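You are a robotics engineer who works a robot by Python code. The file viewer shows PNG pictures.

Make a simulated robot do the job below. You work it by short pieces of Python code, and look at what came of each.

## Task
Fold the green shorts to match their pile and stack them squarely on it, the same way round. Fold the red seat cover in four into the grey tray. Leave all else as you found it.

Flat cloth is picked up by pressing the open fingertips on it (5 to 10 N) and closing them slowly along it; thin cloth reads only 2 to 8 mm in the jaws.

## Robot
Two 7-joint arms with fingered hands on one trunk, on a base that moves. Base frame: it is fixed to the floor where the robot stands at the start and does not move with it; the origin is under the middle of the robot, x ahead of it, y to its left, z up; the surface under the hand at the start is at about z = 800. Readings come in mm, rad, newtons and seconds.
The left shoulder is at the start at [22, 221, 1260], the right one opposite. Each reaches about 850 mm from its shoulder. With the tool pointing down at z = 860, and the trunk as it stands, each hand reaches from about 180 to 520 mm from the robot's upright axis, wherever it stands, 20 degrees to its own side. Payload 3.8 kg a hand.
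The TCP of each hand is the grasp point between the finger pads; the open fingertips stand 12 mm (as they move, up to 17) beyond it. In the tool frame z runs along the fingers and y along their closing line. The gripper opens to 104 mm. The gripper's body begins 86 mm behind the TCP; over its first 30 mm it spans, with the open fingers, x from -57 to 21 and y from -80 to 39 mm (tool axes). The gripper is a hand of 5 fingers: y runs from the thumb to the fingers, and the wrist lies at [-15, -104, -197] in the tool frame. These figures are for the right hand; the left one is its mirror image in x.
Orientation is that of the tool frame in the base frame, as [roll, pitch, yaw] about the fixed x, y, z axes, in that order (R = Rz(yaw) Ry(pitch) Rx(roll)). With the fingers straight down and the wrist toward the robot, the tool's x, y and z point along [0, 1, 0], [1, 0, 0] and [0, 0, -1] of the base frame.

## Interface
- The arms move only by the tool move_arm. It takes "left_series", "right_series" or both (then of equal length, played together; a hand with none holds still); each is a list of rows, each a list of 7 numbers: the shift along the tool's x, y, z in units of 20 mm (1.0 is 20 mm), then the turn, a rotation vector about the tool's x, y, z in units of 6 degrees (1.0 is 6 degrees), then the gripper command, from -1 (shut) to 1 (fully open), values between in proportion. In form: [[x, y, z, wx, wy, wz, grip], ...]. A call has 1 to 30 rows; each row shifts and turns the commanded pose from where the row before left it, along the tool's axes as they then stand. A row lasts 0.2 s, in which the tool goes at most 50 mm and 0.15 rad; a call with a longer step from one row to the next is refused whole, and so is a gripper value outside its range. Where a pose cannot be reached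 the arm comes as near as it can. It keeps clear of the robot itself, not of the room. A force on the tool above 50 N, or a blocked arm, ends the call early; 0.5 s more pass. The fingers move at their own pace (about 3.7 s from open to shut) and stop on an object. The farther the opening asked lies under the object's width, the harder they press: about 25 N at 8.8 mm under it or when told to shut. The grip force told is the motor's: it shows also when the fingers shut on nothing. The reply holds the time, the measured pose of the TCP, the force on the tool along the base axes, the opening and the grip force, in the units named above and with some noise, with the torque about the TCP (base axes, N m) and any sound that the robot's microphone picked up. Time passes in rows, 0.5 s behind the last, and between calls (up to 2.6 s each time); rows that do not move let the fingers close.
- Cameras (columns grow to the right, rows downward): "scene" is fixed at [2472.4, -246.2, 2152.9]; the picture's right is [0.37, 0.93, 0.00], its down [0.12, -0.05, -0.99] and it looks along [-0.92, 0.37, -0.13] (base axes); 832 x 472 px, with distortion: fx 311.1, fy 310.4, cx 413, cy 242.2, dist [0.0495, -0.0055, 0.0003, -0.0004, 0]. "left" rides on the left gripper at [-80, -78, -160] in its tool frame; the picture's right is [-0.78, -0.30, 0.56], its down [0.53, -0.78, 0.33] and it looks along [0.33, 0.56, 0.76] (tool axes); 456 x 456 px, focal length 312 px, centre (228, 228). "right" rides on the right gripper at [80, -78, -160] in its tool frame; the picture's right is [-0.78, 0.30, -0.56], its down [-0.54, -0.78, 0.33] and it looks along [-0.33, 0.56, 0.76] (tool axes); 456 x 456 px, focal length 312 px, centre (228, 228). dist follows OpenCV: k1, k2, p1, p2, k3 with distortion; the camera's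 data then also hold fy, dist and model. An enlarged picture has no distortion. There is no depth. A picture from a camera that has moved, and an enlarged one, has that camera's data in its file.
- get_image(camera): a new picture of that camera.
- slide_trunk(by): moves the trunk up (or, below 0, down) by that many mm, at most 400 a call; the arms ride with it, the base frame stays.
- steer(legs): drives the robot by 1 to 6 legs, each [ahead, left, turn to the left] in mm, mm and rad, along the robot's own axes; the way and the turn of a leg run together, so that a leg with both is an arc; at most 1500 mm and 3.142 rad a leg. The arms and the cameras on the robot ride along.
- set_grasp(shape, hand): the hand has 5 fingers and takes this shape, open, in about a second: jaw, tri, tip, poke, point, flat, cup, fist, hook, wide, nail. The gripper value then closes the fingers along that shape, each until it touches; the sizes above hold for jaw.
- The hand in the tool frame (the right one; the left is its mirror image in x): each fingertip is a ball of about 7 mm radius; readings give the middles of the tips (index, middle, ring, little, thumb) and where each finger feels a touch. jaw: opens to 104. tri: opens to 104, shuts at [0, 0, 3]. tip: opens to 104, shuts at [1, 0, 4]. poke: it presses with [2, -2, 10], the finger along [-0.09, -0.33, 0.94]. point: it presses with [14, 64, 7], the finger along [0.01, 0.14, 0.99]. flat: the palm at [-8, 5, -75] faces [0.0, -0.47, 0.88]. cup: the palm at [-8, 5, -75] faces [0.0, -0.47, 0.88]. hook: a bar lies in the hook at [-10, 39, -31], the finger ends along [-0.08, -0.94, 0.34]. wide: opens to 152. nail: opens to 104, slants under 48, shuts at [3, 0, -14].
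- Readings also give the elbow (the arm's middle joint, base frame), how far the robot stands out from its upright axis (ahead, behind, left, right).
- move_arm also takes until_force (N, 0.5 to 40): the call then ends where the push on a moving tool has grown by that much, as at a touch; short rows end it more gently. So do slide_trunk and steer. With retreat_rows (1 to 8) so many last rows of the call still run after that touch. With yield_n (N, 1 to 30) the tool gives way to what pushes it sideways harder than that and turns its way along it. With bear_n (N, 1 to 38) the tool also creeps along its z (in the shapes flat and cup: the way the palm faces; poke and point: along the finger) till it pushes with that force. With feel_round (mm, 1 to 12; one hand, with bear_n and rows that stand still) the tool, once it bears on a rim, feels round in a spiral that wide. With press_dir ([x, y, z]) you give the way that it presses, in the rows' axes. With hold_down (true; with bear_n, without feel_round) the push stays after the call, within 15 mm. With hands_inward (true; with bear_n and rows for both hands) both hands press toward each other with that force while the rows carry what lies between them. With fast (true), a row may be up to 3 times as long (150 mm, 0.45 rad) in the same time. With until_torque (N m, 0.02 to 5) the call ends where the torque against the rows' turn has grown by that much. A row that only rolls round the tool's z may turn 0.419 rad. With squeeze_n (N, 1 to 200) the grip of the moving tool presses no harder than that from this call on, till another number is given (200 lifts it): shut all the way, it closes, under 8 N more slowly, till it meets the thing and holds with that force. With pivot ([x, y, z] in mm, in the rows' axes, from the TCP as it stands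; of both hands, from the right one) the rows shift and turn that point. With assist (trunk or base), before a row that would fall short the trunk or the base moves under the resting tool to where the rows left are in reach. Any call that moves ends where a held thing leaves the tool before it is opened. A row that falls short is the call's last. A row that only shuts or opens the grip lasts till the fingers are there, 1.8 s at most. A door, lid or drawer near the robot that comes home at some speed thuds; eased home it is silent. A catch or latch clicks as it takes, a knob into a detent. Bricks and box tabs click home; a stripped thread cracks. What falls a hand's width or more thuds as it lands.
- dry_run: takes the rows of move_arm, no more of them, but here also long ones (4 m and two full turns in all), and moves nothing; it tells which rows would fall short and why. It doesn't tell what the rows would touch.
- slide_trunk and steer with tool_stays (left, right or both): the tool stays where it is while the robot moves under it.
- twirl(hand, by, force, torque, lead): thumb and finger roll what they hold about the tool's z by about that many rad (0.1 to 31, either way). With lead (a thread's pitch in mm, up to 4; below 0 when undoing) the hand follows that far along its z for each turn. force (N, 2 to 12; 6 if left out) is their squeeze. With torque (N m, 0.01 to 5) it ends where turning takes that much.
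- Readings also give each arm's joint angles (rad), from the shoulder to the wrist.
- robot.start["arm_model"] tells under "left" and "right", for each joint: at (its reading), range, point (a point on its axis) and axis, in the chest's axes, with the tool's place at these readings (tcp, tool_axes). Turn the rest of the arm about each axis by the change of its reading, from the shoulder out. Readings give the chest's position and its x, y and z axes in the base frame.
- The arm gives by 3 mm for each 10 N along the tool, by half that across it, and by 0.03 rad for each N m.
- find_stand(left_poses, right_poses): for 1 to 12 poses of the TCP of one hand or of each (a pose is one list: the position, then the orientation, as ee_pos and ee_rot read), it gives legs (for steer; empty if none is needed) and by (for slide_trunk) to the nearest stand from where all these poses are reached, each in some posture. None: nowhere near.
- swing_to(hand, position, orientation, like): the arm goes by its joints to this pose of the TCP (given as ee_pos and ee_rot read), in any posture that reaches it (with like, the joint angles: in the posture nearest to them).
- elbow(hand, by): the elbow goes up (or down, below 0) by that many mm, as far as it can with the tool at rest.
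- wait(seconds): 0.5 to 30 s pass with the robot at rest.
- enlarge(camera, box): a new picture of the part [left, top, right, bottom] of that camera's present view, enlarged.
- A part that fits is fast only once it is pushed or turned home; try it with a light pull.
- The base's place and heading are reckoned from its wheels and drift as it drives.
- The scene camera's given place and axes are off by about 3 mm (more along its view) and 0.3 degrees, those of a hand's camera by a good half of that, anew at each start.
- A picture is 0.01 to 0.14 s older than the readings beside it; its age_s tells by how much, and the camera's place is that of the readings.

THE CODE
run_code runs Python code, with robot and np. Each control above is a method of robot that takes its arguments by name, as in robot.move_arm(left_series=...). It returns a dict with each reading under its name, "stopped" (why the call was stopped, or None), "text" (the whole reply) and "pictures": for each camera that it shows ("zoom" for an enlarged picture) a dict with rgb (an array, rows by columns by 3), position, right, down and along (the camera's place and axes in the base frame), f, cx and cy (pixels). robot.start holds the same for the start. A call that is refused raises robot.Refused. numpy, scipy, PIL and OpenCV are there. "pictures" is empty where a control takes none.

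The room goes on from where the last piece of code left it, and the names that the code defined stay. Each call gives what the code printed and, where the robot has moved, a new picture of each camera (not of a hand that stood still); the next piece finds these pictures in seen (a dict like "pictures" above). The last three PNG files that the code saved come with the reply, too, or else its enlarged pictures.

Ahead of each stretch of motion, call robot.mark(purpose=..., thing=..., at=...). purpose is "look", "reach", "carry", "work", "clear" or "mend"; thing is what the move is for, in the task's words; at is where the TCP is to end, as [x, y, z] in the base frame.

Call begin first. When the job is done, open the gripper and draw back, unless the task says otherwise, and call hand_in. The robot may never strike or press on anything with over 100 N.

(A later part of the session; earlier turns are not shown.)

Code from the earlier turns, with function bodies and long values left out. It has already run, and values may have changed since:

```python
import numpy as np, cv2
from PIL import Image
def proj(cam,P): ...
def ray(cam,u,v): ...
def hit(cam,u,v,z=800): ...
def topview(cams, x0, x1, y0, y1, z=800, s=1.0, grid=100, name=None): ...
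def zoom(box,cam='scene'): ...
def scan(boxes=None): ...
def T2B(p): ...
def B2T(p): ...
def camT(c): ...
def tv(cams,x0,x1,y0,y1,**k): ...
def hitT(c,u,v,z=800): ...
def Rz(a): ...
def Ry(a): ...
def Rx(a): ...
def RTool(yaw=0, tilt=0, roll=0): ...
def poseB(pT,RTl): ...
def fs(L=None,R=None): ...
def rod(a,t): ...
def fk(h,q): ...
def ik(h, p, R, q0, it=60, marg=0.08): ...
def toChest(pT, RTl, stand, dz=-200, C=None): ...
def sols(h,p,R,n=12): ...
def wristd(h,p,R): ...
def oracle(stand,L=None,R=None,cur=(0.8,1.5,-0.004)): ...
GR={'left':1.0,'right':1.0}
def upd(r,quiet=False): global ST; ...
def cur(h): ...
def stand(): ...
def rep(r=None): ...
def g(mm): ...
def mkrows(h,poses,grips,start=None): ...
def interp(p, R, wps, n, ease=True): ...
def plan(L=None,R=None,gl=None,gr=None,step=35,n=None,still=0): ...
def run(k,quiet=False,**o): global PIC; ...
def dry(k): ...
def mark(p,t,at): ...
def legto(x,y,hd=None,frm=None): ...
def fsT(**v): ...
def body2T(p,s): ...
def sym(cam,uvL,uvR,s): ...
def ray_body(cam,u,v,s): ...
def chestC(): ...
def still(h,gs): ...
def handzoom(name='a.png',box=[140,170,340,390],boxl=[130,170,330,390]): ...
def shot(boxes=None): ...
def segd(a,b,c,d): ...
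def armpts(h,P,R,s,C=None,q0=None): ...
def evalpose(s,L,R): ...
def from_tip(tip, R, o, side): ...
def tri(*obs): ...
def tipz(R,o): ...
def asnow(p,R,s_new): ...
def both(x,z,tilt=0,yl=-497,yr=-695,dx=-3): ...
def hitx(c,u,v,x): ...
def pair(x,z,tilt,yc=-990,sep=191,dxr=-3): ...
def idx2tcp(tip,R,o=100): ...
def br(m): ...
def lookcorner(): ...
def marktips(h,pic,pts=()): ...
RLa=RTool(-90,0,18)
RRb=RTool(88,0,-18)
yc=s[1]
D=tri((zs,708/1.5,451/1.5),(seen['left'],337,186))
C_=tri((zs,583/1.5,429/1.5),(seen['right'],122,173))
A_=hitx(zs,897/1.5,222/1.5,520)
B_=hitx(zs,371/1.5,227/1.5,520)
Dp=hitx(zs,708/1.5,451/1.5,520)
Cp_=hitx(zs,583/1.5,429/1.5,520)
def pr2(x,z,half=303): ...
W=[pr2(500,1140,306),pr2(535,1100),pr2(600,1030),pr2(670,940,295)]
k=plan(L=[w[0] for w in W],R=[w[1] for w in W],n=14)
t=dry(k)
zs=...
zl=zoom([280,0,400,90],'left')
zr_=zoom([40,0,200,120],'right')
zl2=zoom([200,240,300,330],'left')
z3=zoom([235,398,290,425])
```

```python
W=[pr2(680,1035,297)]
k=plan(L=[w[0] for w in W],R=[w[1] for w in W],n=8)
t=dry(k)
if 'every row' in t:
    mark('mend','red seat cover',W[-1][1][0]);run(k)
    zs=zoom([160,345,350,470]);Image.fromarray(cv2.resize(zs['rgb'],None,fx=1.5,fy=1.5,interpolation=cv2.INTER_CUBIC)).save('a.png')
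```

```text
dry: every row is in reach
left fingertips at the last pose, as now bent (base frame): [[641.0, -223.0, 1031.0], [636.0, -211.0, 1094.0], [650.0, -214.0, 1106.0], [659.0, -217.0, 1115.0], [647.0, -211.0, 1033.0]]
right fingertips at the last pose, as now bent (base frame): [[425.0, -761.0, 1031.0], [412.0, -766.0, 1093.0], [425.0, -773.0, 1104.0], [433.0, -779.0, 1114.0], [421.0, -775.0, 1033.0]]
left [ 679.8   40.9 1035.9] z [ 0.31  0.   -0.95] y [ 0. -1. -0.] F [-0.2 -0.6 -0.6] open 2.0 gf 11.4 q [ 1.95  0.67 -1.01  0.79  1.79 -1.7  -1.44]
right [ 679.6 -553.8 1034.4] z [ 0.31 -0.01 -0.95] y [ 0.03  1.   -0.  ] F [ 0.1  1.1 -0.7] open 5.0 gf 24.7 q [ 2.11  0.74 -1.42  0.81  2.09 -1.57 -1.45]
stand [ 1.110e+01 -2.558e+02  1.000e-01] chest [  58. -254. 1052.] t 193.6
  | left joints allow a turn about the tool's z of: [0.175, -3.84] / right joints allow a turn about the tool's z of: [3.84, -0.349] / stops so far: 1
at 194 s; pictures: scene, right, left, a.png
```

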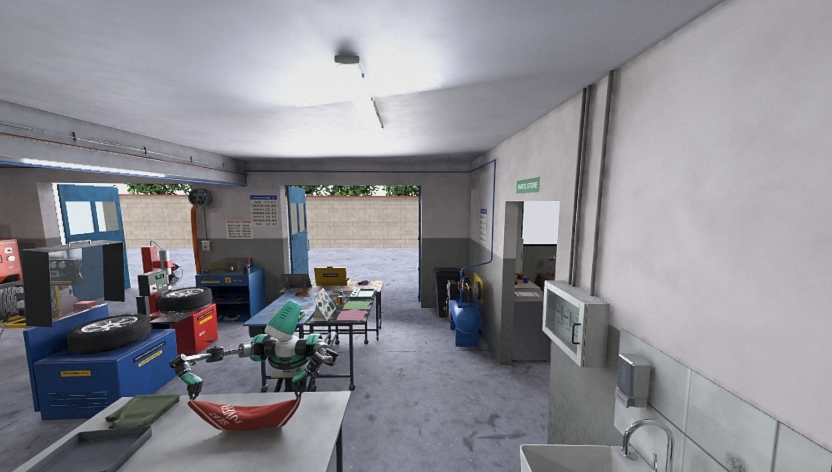

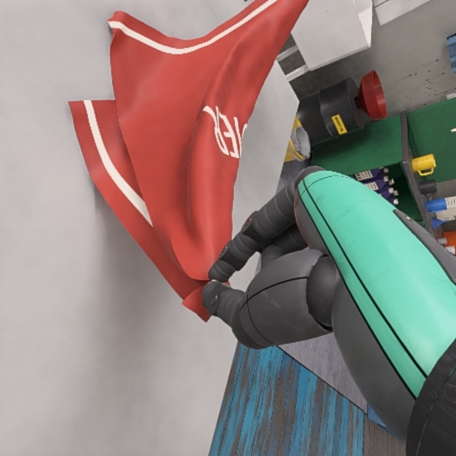

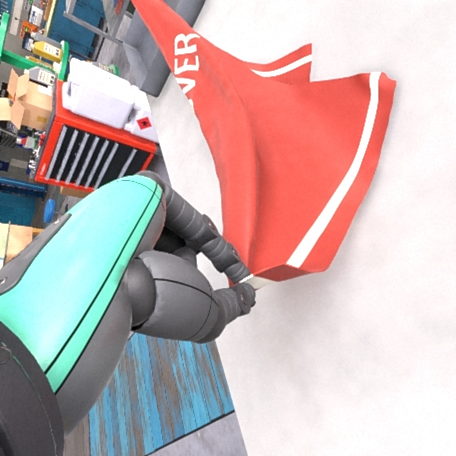

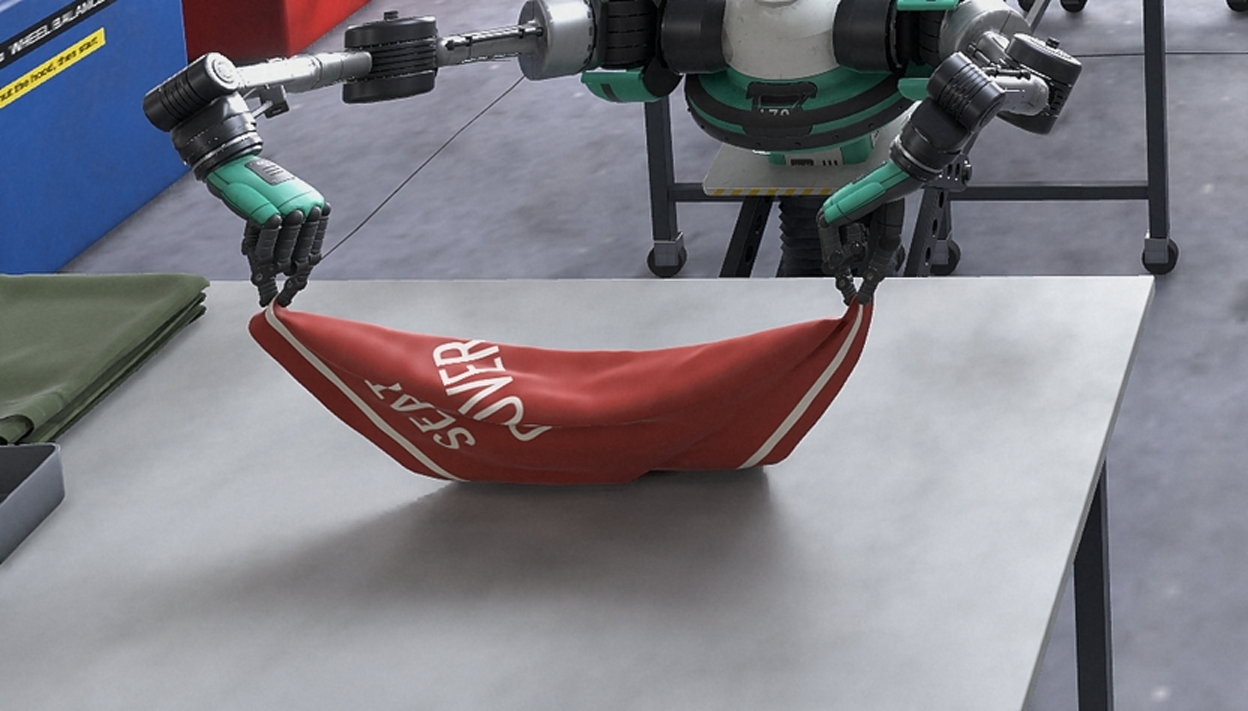

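```python
s=stand();mark('mend','red seat cover',[760,-554,1034])
r=upd(robot.steer(legs=[legto(s[0]+80,s[1])]))
zl=zoom([300,40,430,170],'left');zr_=zoom([50,0,200,130],'right')
Image.fromarray(np.hstack([zl['rgb'],zr_['rgb']])).save('b.png')
```

```text
left [ 760.3   39.4 1035.9] z [ 0.31  0.   -0.95] y [-0. -1. -0.] F [-0.7 -0.3  0. ] open 2.0 gf 11.4 q [ 1.95  0.67 -1.01  0.79  1.79 -1.7  -1.44]
right [ 758.9 -555.2 1034.2] z [ 0.31 -0.01 -0.95] y [ 0.04  1.   -0.  ] F [ 0.   1.  -0.6] open 5.0 gf 25.3 q [ 2.11  0.74 -1.42  0.81  2.09 -1.57 -1.45]
stand [  90.4 -251.6   -0. ] chest [ 138. -254. 1052.] t 196.1
  | stops so far: 1
at 197 s; pictures: scene, right, left, b.png
```

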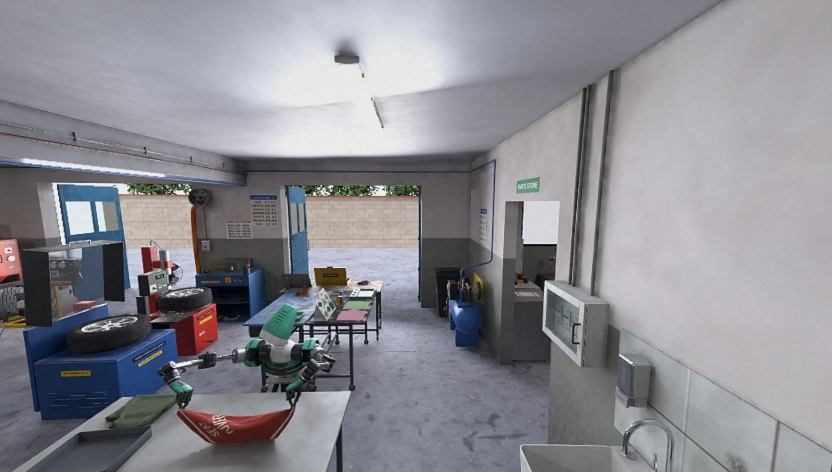

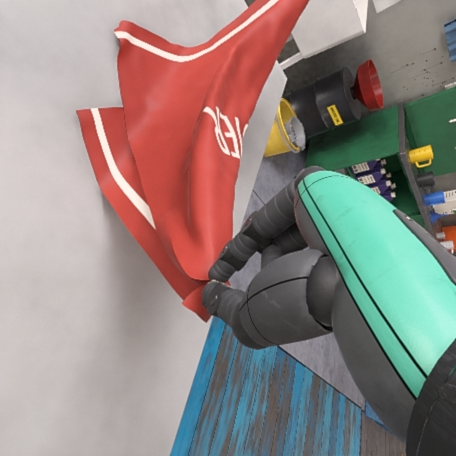

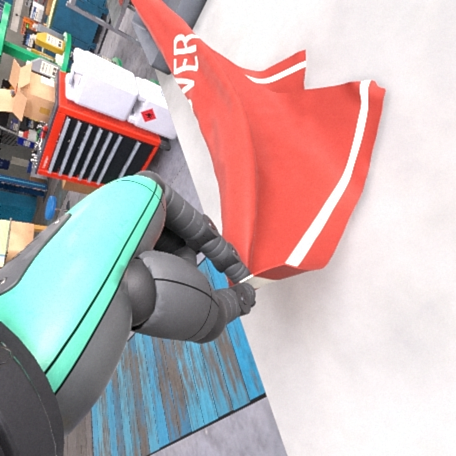

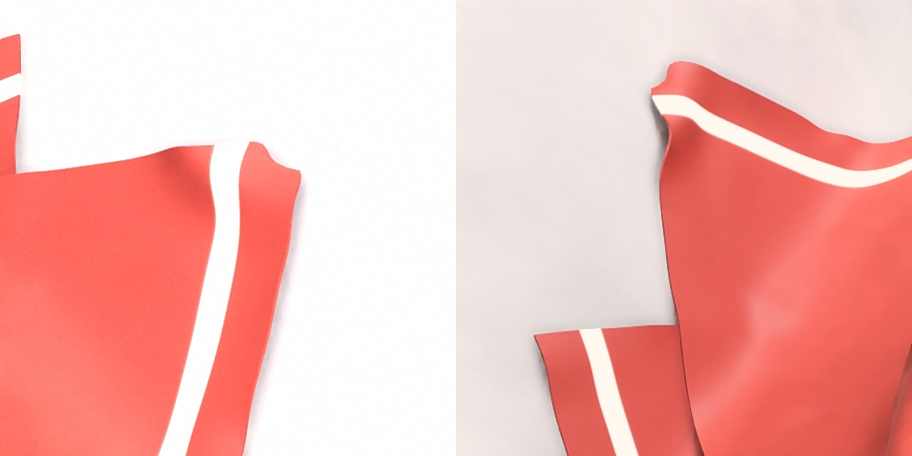

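```python
s=stand()
k=plan(L=[([775,30,960],RLa),([780,20,860],RLa)],R=[([775,-548,960],RRb),([780,-540,890],RRb)],n=8)
t=dry(k)
if 'every row' in t:
    mark('work','red seat cover',[780,20,860]);run(k,quiet=True)
    RLd=RTool(-52,0,8)
    k=plan(L=[([778,22,868],RLa)],gl=g(36),n=4)
    mark('reach','red seat cover',[590,-190,900]);run(k,quiet=True)
    k=plan(L=[([770,22,925],RLa),([590,-185,910],RLd)],gl=g(40),n=11)
    run(k)
    a=tv(seen['left'] if False else robot.get_image(camera='left')['pictures']['left'],520,720,-320,-100,z=804,s=4,grid=10,name='top.png')
    zs=zoom([160,365,330,472]);Image.fromarray(cv2.resize(zs['rgb'],None,fx=1.5,fy=1.5,interpolation=cv2.INTER_CUBIC)).save('a.png')
```

```text
dry: every row is in reach
left fingertips at the last pose, as now bent (base frame): [[727.0, -279.0, 855.0], [722.0, -267.0, 919.0], [736.0, -271.0, 930.0], [745.0, -273.0, 939.0], [733.0, -267.0, 858.0]]
right fingertips at the last pose, as now bent (base frame): [[524.0, -786.0, 887.0], [511.0, -791.0, 949.0], [524.0, -798.0, 960.0], [531.0, -803.0, 969.0], [519.0, -799.0, 888.0]]
left [ 590.8 -185.7  909.7] z [ 0.11  0.09 -0.99] y [ 0.62 -0.78 -0.  ] F [-0.3 -0.1  0. ] open 38.6 gf 0.0 q [ 1.64  0.87 -1.14  2.13  1.28 -1.29  0.28]
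right [ 780.2 -540.3  890.2] z [ 0.31 -0.01 -0.95] y [ 0.04  1.   -0.  ] F [-0.1  0.8 -0.4] open 5.0 gf 24.7 q [ 1.85  0.78 -1.43  0.93  2.08 -1.31 -1.54]
stand [  90.4 -251.6   -0. ] chest [ 138. -254. 1052.] t 203.5
  | left joints allow a turn about the tool's z of: [3.142, -2.967] / stops so far: 1
at 204 s; pictures: scene, right, left, top.png, a.png
```

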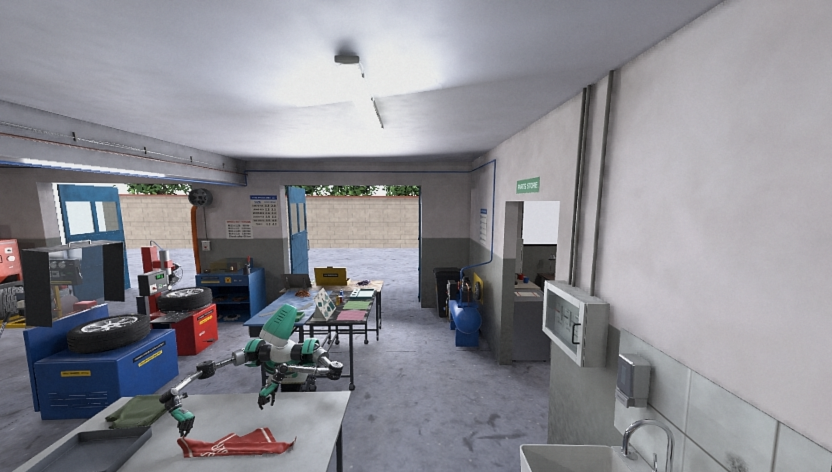

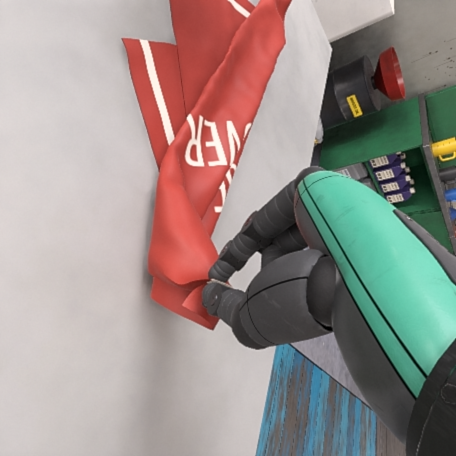

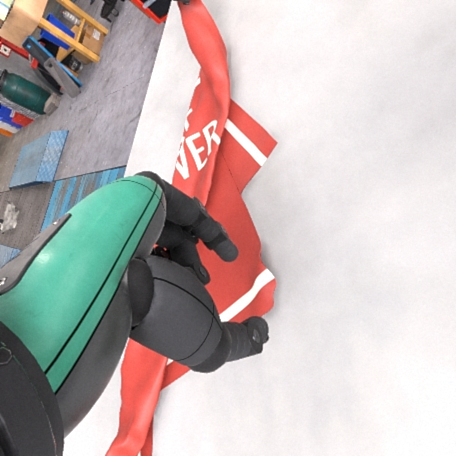

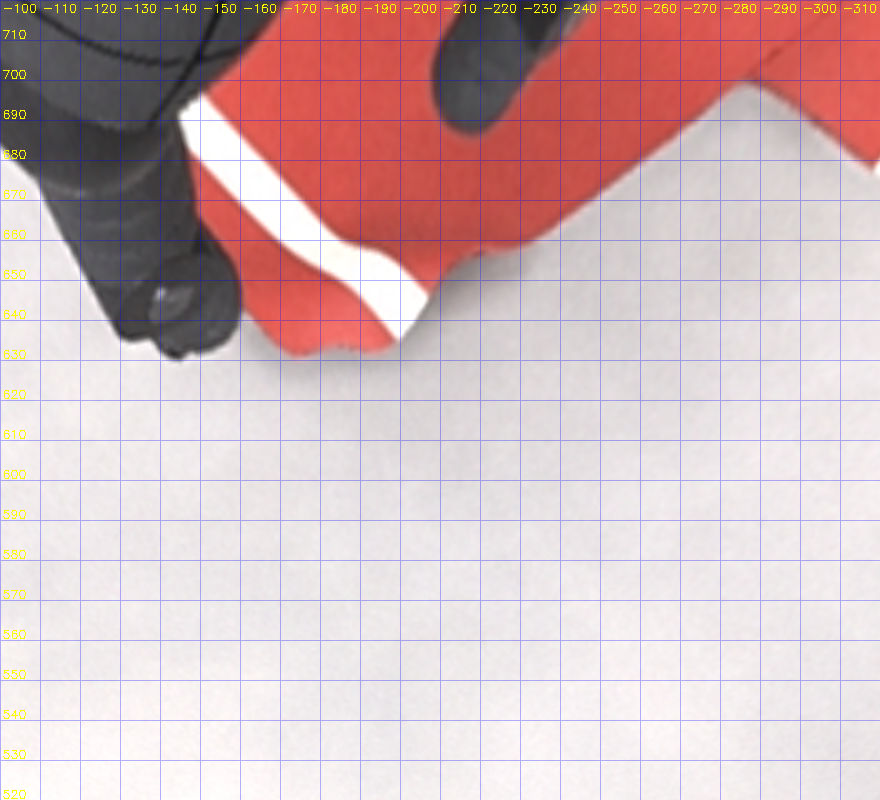

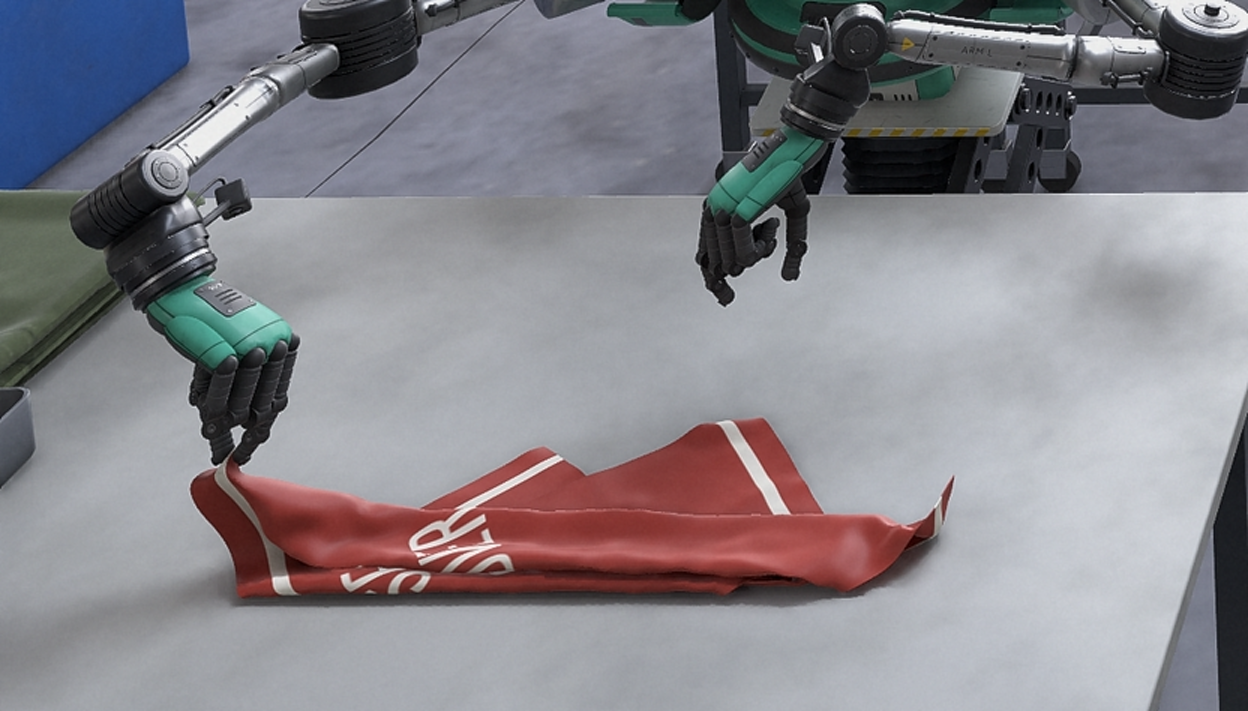

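```python
RLd=RTool(-52,0,5)
k=plan(L=[([645,-188,850],RLd),([653,-188.5,818],RLd)],gl=g(40),n=7)
mark('reach','red seat cover',[654,-188,811]);run(k,quiet=True)
run({'left_series':still('left',[GR['left']]*6)},bear_n=7)
z1=zoom([170,190,330,380],'left')
gs=[g(v) for v in [35,30,25,20,15,10,5]]+[-1,-1]
mark('work','red seat cover',[654,-188,811])
run({'left_series':still('left',gs)},bear_n=7)
z2=zoom([170,190,330,380],'left')
Image.fromarray(cv2.resize(np.hstack([z1['rgb'],z2['rgb']]),None,fx=1.4,fy=1.4,interpolation=cv2.INTER_CUBIC)).save('a.png')
```

```text
left [ 653.6 -188.1  812. ] z [ 0.07  0.05 -1.  ] y [ 0.61 -0.79 -0.  ] F [-1.4 -0.7  7.4] open 40.3 gf 0.1 q [ 1.49  0.79 -1.25  1.86  1.2  -1.07  0.1 ]
right [ 779.3 -539.9  890.6] z [ 0.31 -0.01 -0.95] y [ 0.04  1.   -0.  ] F [-0.2  0.9 -0.4] open 5.0 gf 25.0 q [ 1.85  0.78 -1.43  0.93  2.09 -1.31 -1.54]
stand [  90.3 -251.6   -0. ] chest [ 137. -255. 1052.] t 207.2
  | left_touch: [-, -, -, -, [-3.8, -32.2, 11.9]] / left joints allow a turn about the tool's z of: [2.793, -2.967] / stops so far: 1
left [ 653.5 -188.4  810.5] z [ 0.07  0.05 -1.  ] y [ 0.61 -0.79  0.  ] F [-1.   0.4  7.3] open 10.9 gf 24.7 q [ 1.49  0.79 -1.25  1.86  1.2  -1.07  0.1 ]
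right [ 779.1 -539.7  890.8] z [ 0.31 -0.01 -0.95] y [ 0.03  1.   -0.  ] F [-0.   0.9 -0.4] open 5.0 gf 25.2 q [ 1.85  0.78 -1.43  0.94  2.08 -1.31 -1.54]
stand [  90.4 -251.6   -0. ] chest [ 137. -254. 1052.] t 211.3
  | left joints allow a turn about the tool's z of: [2.793, -2.967] / stops so far: 1
at 211 s; pictures: scene, left, a.png
```

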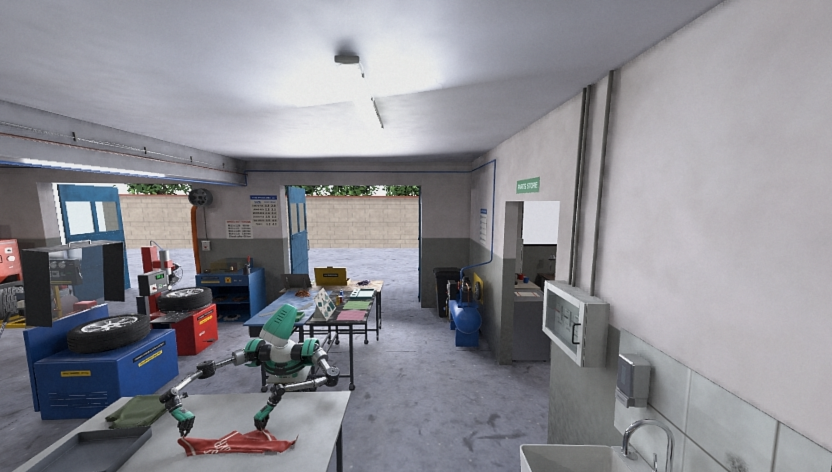

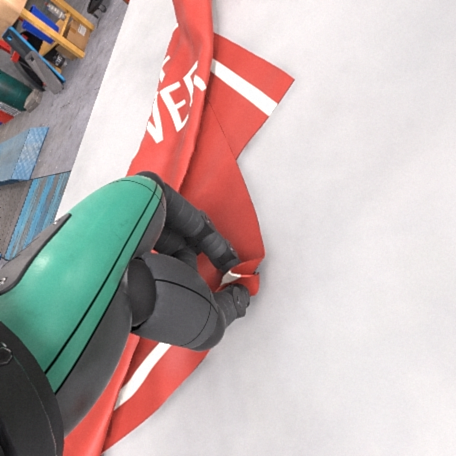

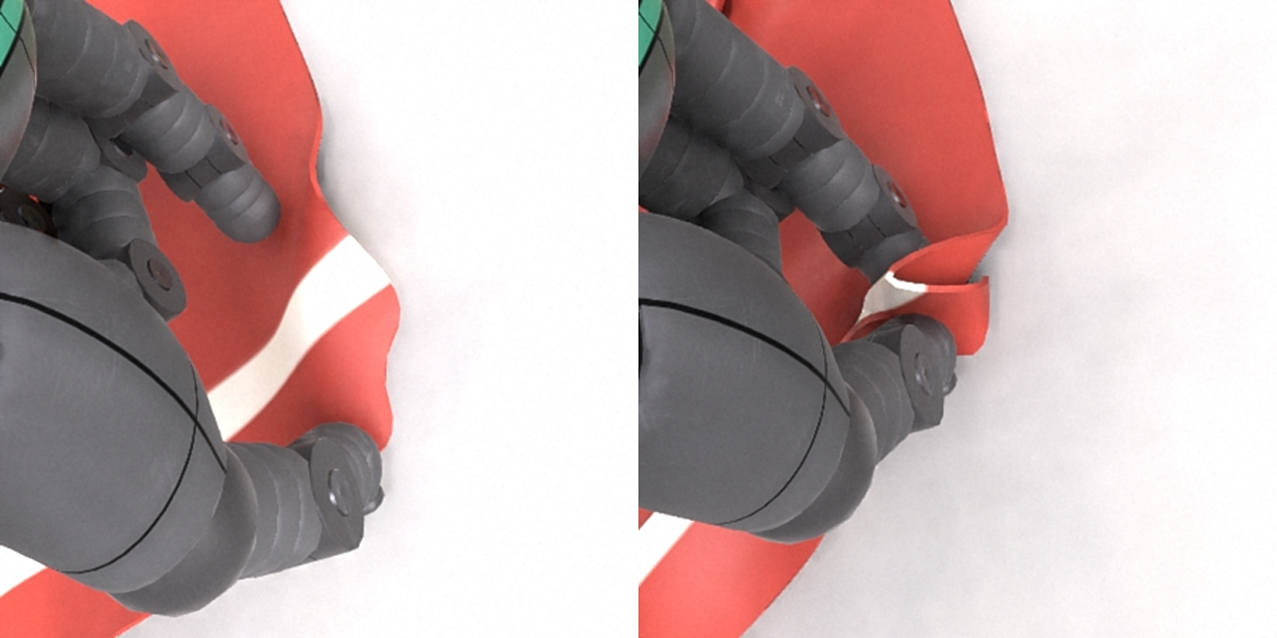

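```python
yc=-270
def pr3(x,z,half,roll,yaw=88): return ([x,yc+half,z],RTool(-yaw,0,roll)),([x,yc-half,z],RTool(yaw,0,-roll))
w1=([660,-170,900],RTool(-60,0,10)),([750,-520,950],RRb)
w2=pr3(700,1100,205,28,82);w3=pr3(735,1225,212,40,80)
k=plan(L=[w1[0],w2[0],w3[0]],R=[w1[1],w2[1],w3[1]],n=20)
t=dry(k)
if 'every row' in t:
    mark('work','red seat cover',w3[1][0]);run(k)
    zs=zoom([160,330,330,470]);Image.fromarray(cv2.resize(zs['rgb'],None,fx=1.5,fy=1.5,interpolation=cv2.INTER_CUBIC)).save('a.png')
```

```text
dry: every row is in reach
left fingertips at the last pose, as now bent (base frame): [[660.0, -338.0, 1218.0], [631.0, -322.0, 1271.0], [641.0, -321.0, 1287.0], [647.0, -321.0, 1298.0], [664.0, -325.0, 1222.0]]
right fingertips at the last pose, as now bent (base frame): [[506.0, -717.0, 1221.0], [473.0, -709.0, 1275.0], [480.0, -715.0, 1290.0], [483.0, -719.0, 1303.0], [499.0, -730.0, 1223.0]]
left [ 737.1  -59.5 1220.8] z [ 0.63  0.11 -0.77] y [ 0.17 -0.98 -0.01] F [-0.2 -0.7 -0.8] open 7.8 gf 25.2 q [ 2.16  0.62 -0.92  1.16  1.56 -1.53 -1.02]
right [ 735.8 -482.3 1224.2] z [ 0.64 -0.11 -0.76] y [ 0.18  0.98 -0.  ] F [ 0.3  1.4 -0.7] open 5.0 gf 25.2 q [ 2.39  0.75 -1.34  1.13  1.88 -1.38 -1.11]
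stand [  90.4 -251.6   -0. ] chest [ 138. -254. 1052.] t 215.8
  | left joints allow a turn about the tool's z of: [0.698, -3.665] / right joints allow a turn about the tool's z of: [3.665, -0.698] / stops so far: 1
at 216 s; pictures: scene, right, left, a.png
```

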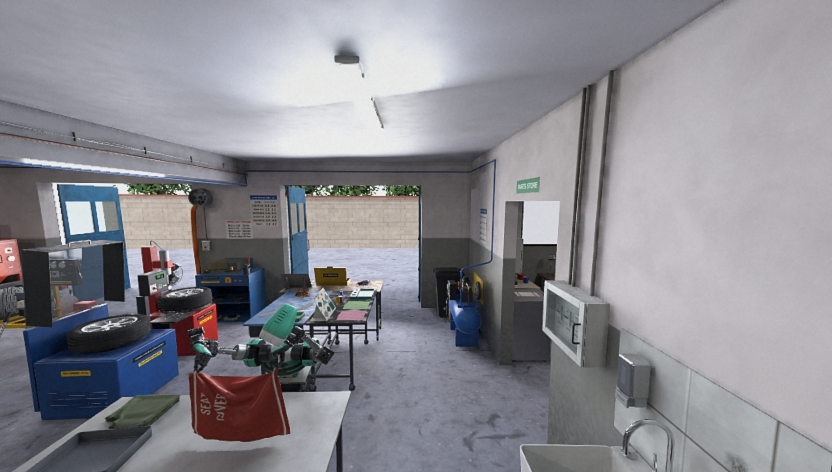

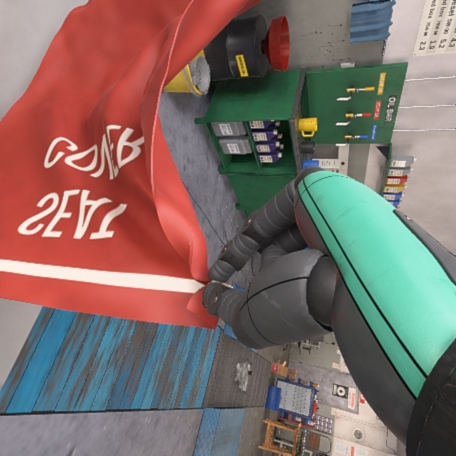

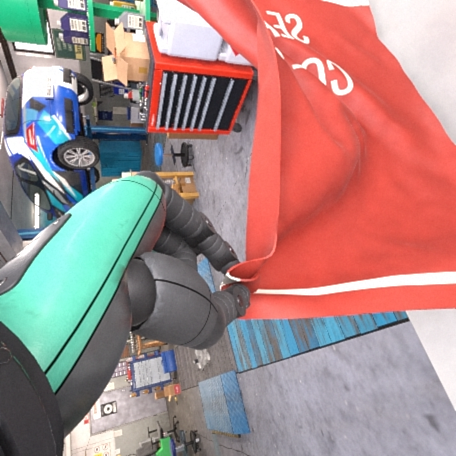

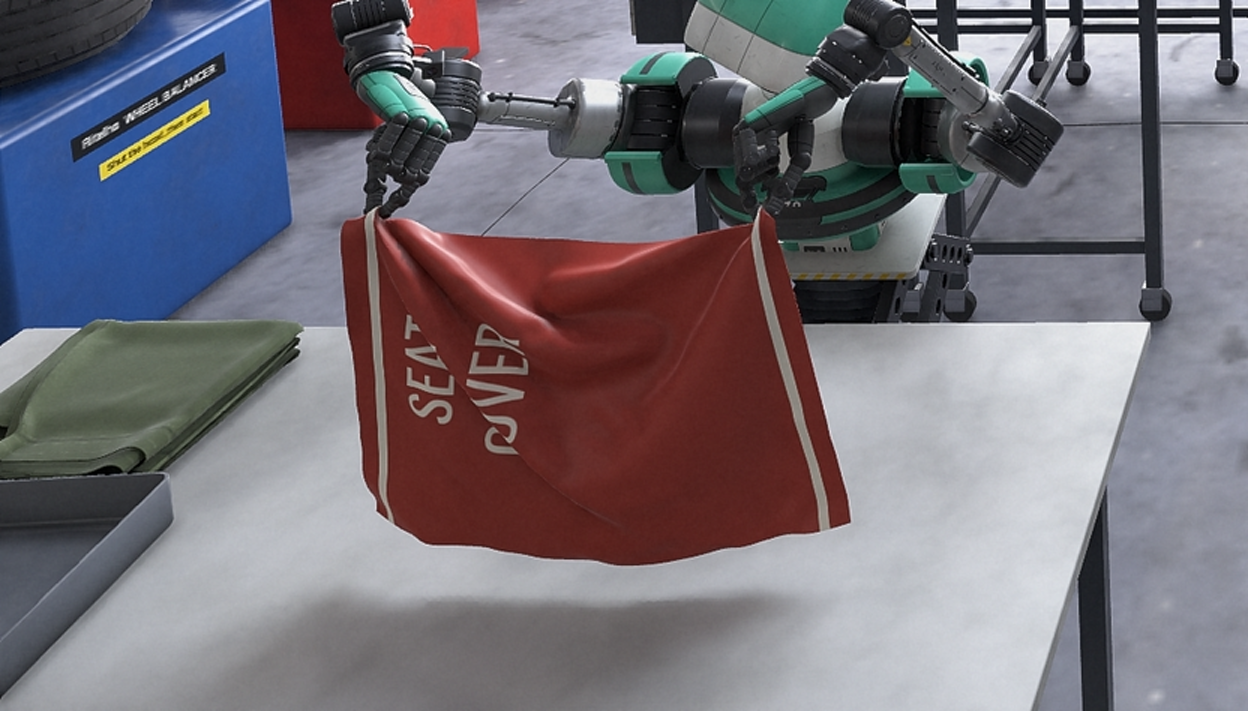

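```python
for uv in [(392,522),(825,530),(850,522),(630,565),(377,512),(342,222),(775,222)]: print(uv,hitx(zs,uv[0]/1.5,uv[1]/1.5,735))
w=pr3(735,1222,226,40,82)
mark('work','red seat cover',w[1][0])
run(plan(L=[w[0]],R=[w[1]],n=3,still=2))
zs=zoom([160,330,330,470]);Image.fromarray(cv2.resize(zs['rgb'],None,fx=1.5,fy=1.5,interpolation=cv2.INTER_CUBIC)).save('a.png')
```

```text
(392, 522) [ 735. -508.  847.]
(825, 530) [735. -24. 837.]
(850, 522) [735.   5. 847.]
(630, 565) [ 735. -245.  794.]
(377, 512) [ 735. -524.  860.]
(342, 222) [ 735. -531. 1205.]
(775, 222) [ 735.  -59. 1205.]
left [ 735.6  -43.  1221.5] z [ 0.64  0.09 -0.77] y [ 0.14 -0.99 -0.  ] F [-0.7 -0.2 -0.3] open 7.8 gf 24.5 q [ 2.15  0.64 -0.9   1.13  1.59 -1.55 -1.09]
right [ 734.4 -496.6 1221.6] z [ 0.63 -0.08 -0.77] y [0.14 0.99 0.01] F [ 0.4  1.7 -0.8] open 5.0 gf 24.9 q [ 2.37  0.77 -1.31  1.1   1.91 -1.41 -1.17]
stand [  90.4 -251.6   -0. ] chest [ 138. -255. 1052.] t 217.2
  | left joints allow a turn about the tool's z of: [0.698, -3.84] / right joints allow a turn about the tool's z of: [3.84, -0.698] / stops so far: 1
at 217 s; pictures: scene, right, left, a.png
```

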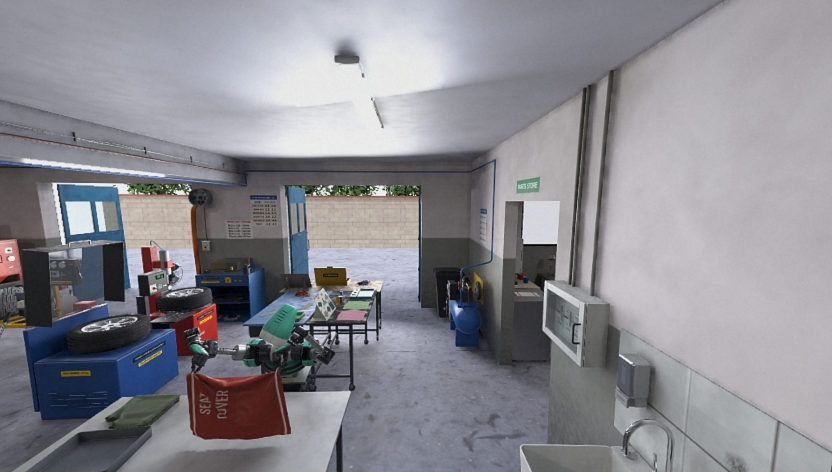

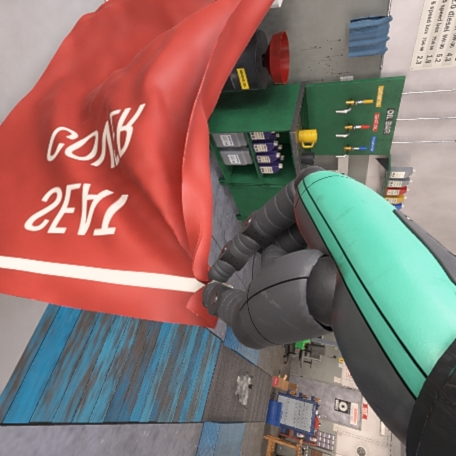

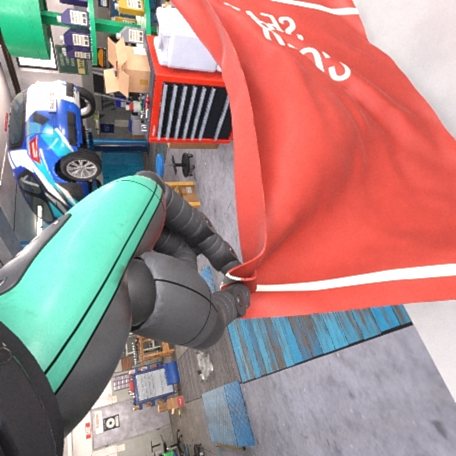

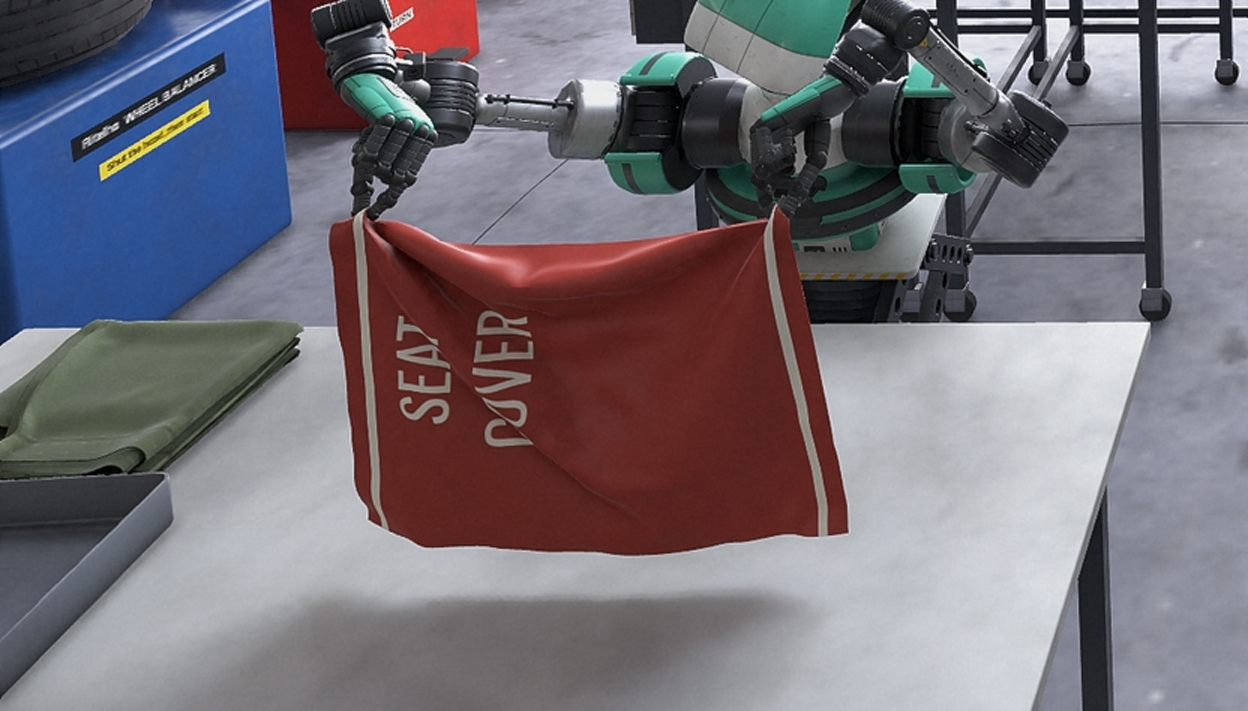

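```python
W=[pr3(738,1205,233,40,84),pr3(722,1188,233,38,85),pr3(680,1168,233,34,86),pr3(630,1130,233,28,88),pr3(555,1050,233,20,88)]
k=plan(L=[w[0] for w in W],R=[w[1] for w in W],n=16)
t=dry(k)
if 'every row' in t:
    mark('work','red seat cover',W[-1][1][0]);run(k)
    zs=zoom([160,345,330,470]);Image.fromarray(cv2.resize(zs['rgb'],None,fx=1.5,fy=1.5,interpolation=cv2.INTER_CUBIC)).save('a.png')
```

```text
dry: every row is in reach
left fingertips at the last pose, as now bent (base frame): [[497.0, -250.0, 1048.0], [489.0, -236.0, 1108.0], [502.0, -239.0, 1121.0], [512.0, -241.0, 1129.0], [504.0, -238.0, 1050.0]]
right fingertips at the last pose, as now bent (base frame): [[329.0, -668.0, 1047.0], [314.0, -672.0, 1109.0], [326.0, -679.0, 1121.0], [334.0, -684.0, 1130.0], [325.0, -681.0, 1049.0]]
left [ 554.4  -38.  1050. ] z [ 0.34  0.01 -0.94] y [ 0.04 -1.    0.  ] F [-0.4 -0.6 -0.4] open 7.8 gf 25.2 q [ 1.72  1.24 -0.8   1.98  2.02 -1.48 -0.79]
right [ 555.1 -503.5 1050.7] z [ 0.34 -0.02 -0.94] y [ 0.04  1.   -0.  ] F [-0.   1.1 -0.3] open 5.0 gf 25.6 q [ 2.15  1.36 -1.29  1.94  2.16 -1.42 -0.94]
stand [  90.4 -251.6   -0. ] chest [ 138. -254. 1051.] t 223.8
  | left joints allow a turn about the tool's z of: [2.443, -3.491] / right joints allow a turn about the tool's z of: [3.491, -2.269] / stops so far: 1
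at 224 s; pictures: scene, right, left, a.png
```

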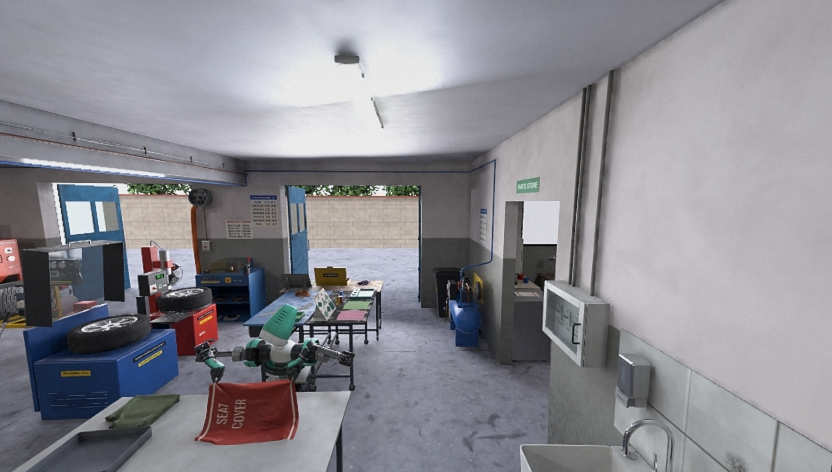

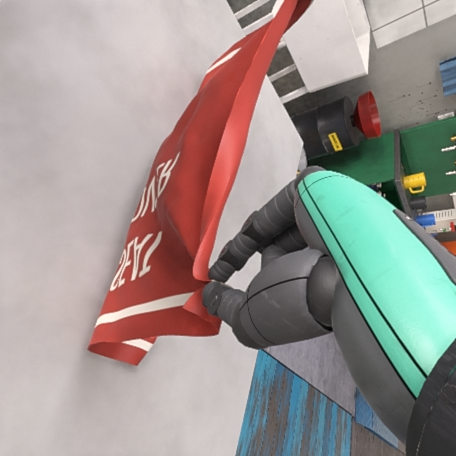

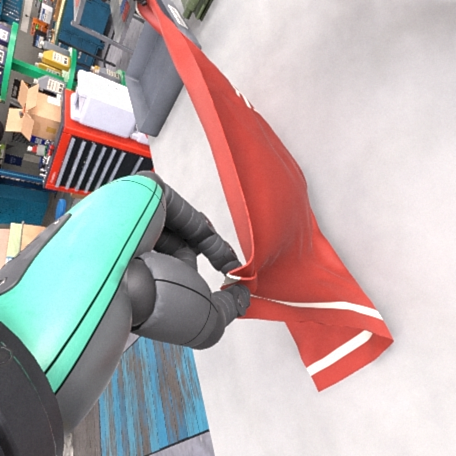

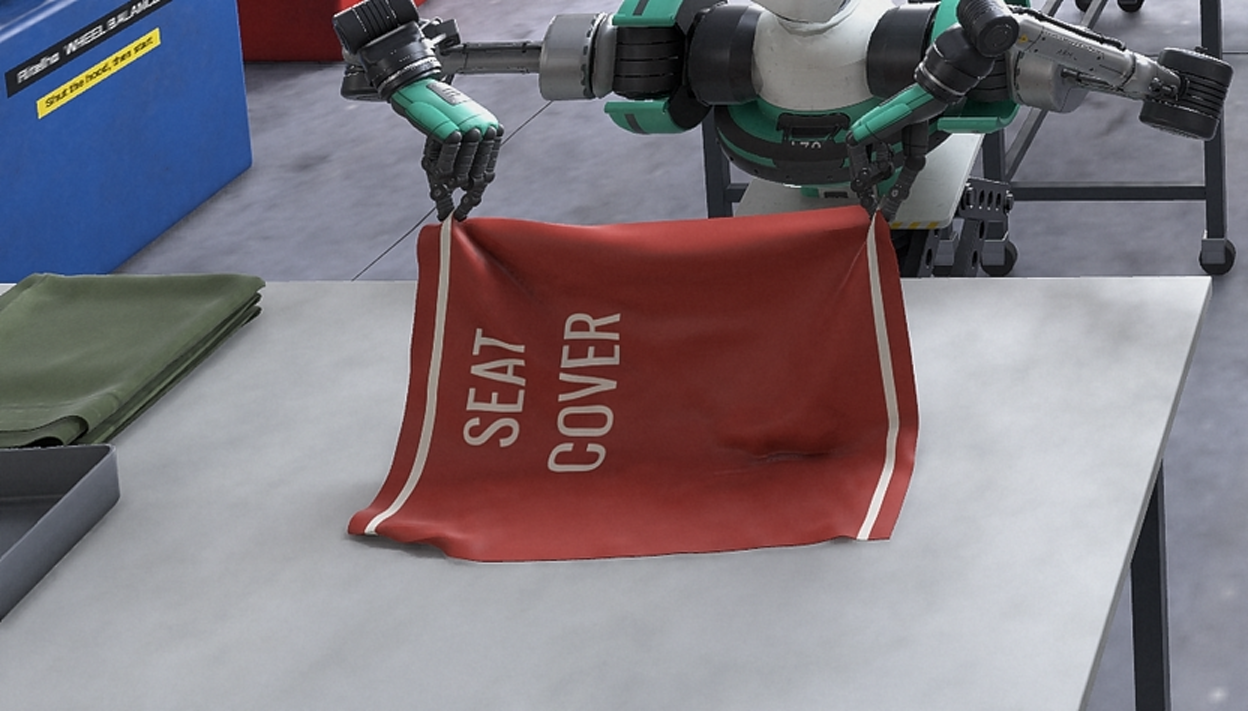

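```python
for uv in [(600,558),(480,562),(889,540),(350,534)]: print(hitT(zs,uv[0]/1.5,uv[1]/1.5,801).round())
z1=zoom([70,300,190,390],'right');z2=zoom([188,425,228,450])
Image.fromarray(np.hstack([z1['rgb'],cv2.resize(z2['rgb'],(800,456))])).save('b.png')
```

```text
[ 757. -263.  801.]
[ 762. -380.  801.]
[733.  15. 801.]
[ 724. -533.  801.]
at 224 s; pictures: b.png
```

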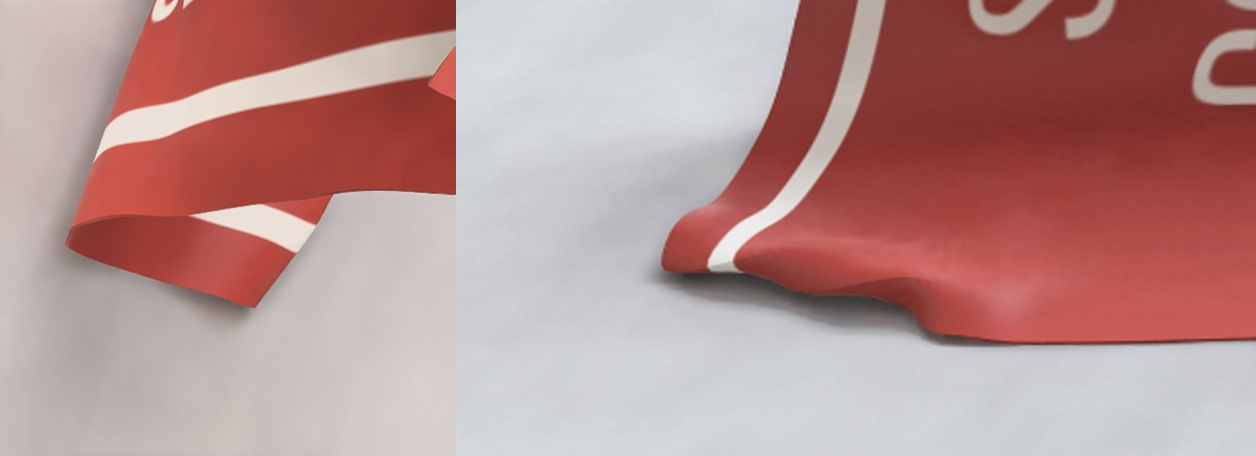

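```python
mark('work','red seat cover',[360,-503,822])
s=stand();r=upd(robot.steer(legs=[legto(s[0]-80,s[1])]),quiet=True)
W=[pr3(440,960,233,12,90),pr3(395,880,233,6,90),pr3(362,828,233,2,90)]
k=plan(L=[w[0] for w in W],R=[w[1] for w in W],n=12)
t=dry(k)
if 'every row' in t:
    run(k)
    zs=zoom([170,365,330,465]);Image.fromarray(cv2.resize(zs['rgb'],None,fx=1.5,fy=1.5,interpolation=cv2.INTER_CUBIC)).save('a.png')
```

```text
dry: every row is in reach
left fingertips at the last pose, as now bent (base frame): [[318.0, -176.0, 826.0], [328.0, -169.0, 888.0], [344.0, -174.0, 895.0], [356.0, -176.0, 900.0], [326.0, -164.0, 828.0]]
right fingertips at the last pose, as now bent (base frame): [[148.0, -594.0, 826.0], [151.0, -607.0, 888.0], [167.0, -614.0, 895.0], [177.0, -620.0, 901.0], [144.0, -608.0, 827.0]]
left [361.7 -37.  828.1] z [ 0.03  0.   -1.  ] y [ 0. -1. -0.] F [-0.2 -0.5  0. ] open 7.8 gf 24.9 q [ 1.23  1.67 -1.02  2.37  2.08 -1.06 -1.02]
right [ 361.2 -502.9  829.2] z [ 0.04 -0.   -1.  ] y [-0.  1. -0.] F [-0.2  0.3  0.1] open 5.0 gf 25.1 q [ 1.73  1.72 -1.51  2.32  2.1  -1.15 -1.11]
stand [  10.9 -252.3   -0. ] chest [  58. -254. 1051.] t 229.3
  | left joints allow a turn about the tool's z of: [2.793, -0.349] / right joints allow a turn about the tool's z of: [0.524, -2.793] / stops so far: 1
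at 229 s; pictures: scene, right, left, a.png
```

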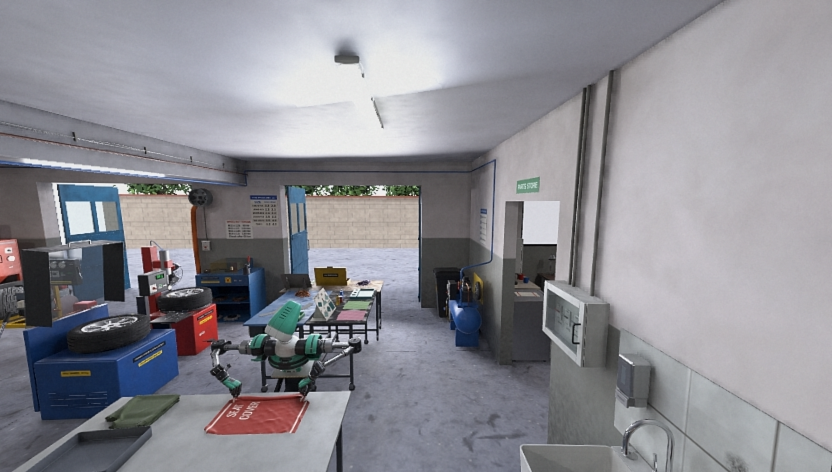

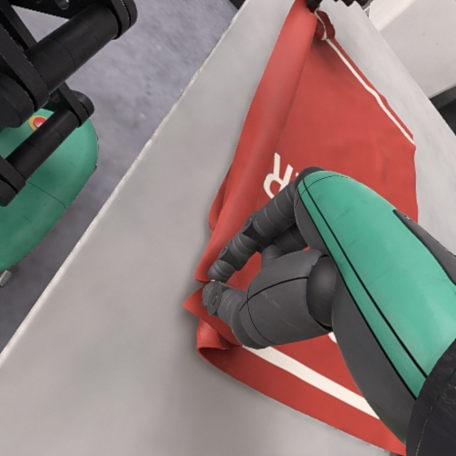

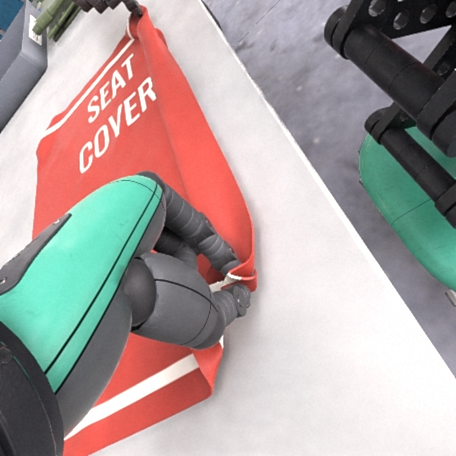

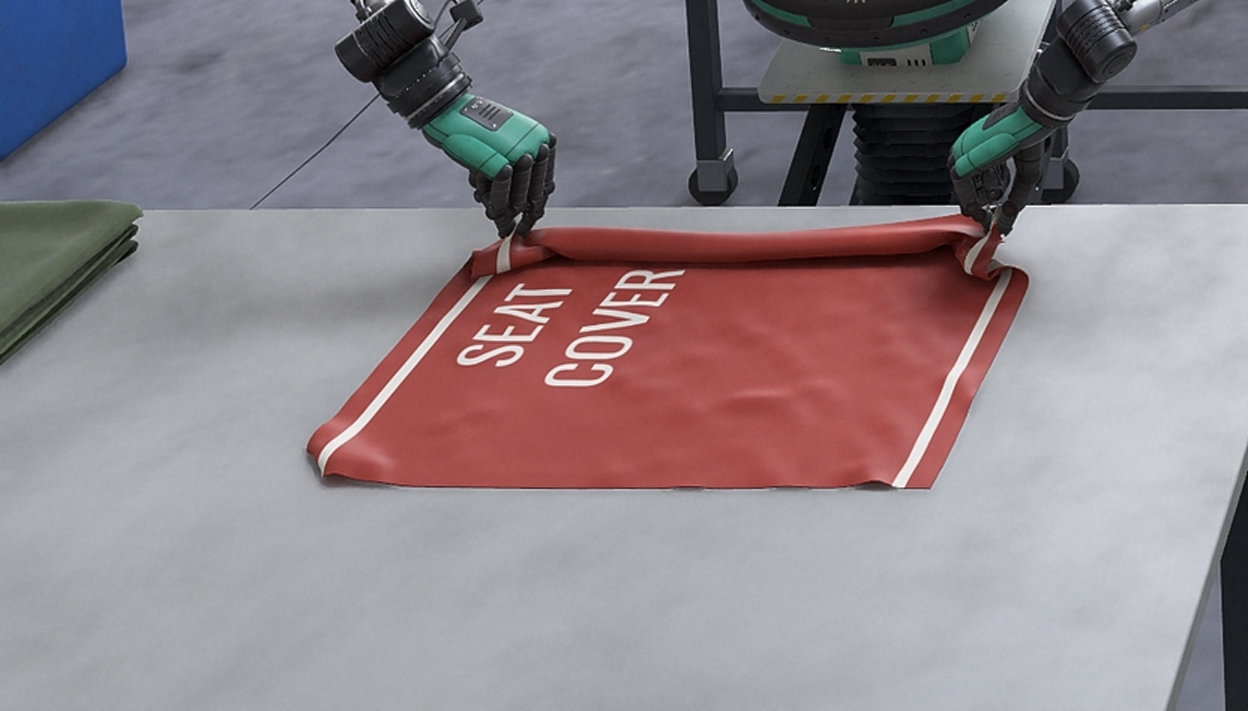

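```python
tv(zs,250,750,-600,80,z=802,s=1.8,grid=50,name='top.png')
cl=camT(seen['left']);cr=camT(seen['right'])
print('table edge L',hit(cl,456,402,801).round(),hit(cl,300,141,801).round(),'R',hit(cr,0,352,801).round(),hit(cr,160,127,801).round())
```

```text
table edge L [292.  53. 801.] [ 285. -122.  801.] R [ 279. -576.  801.] [ 280. -403.  801.]
at 229 s; pictures: top.png
```

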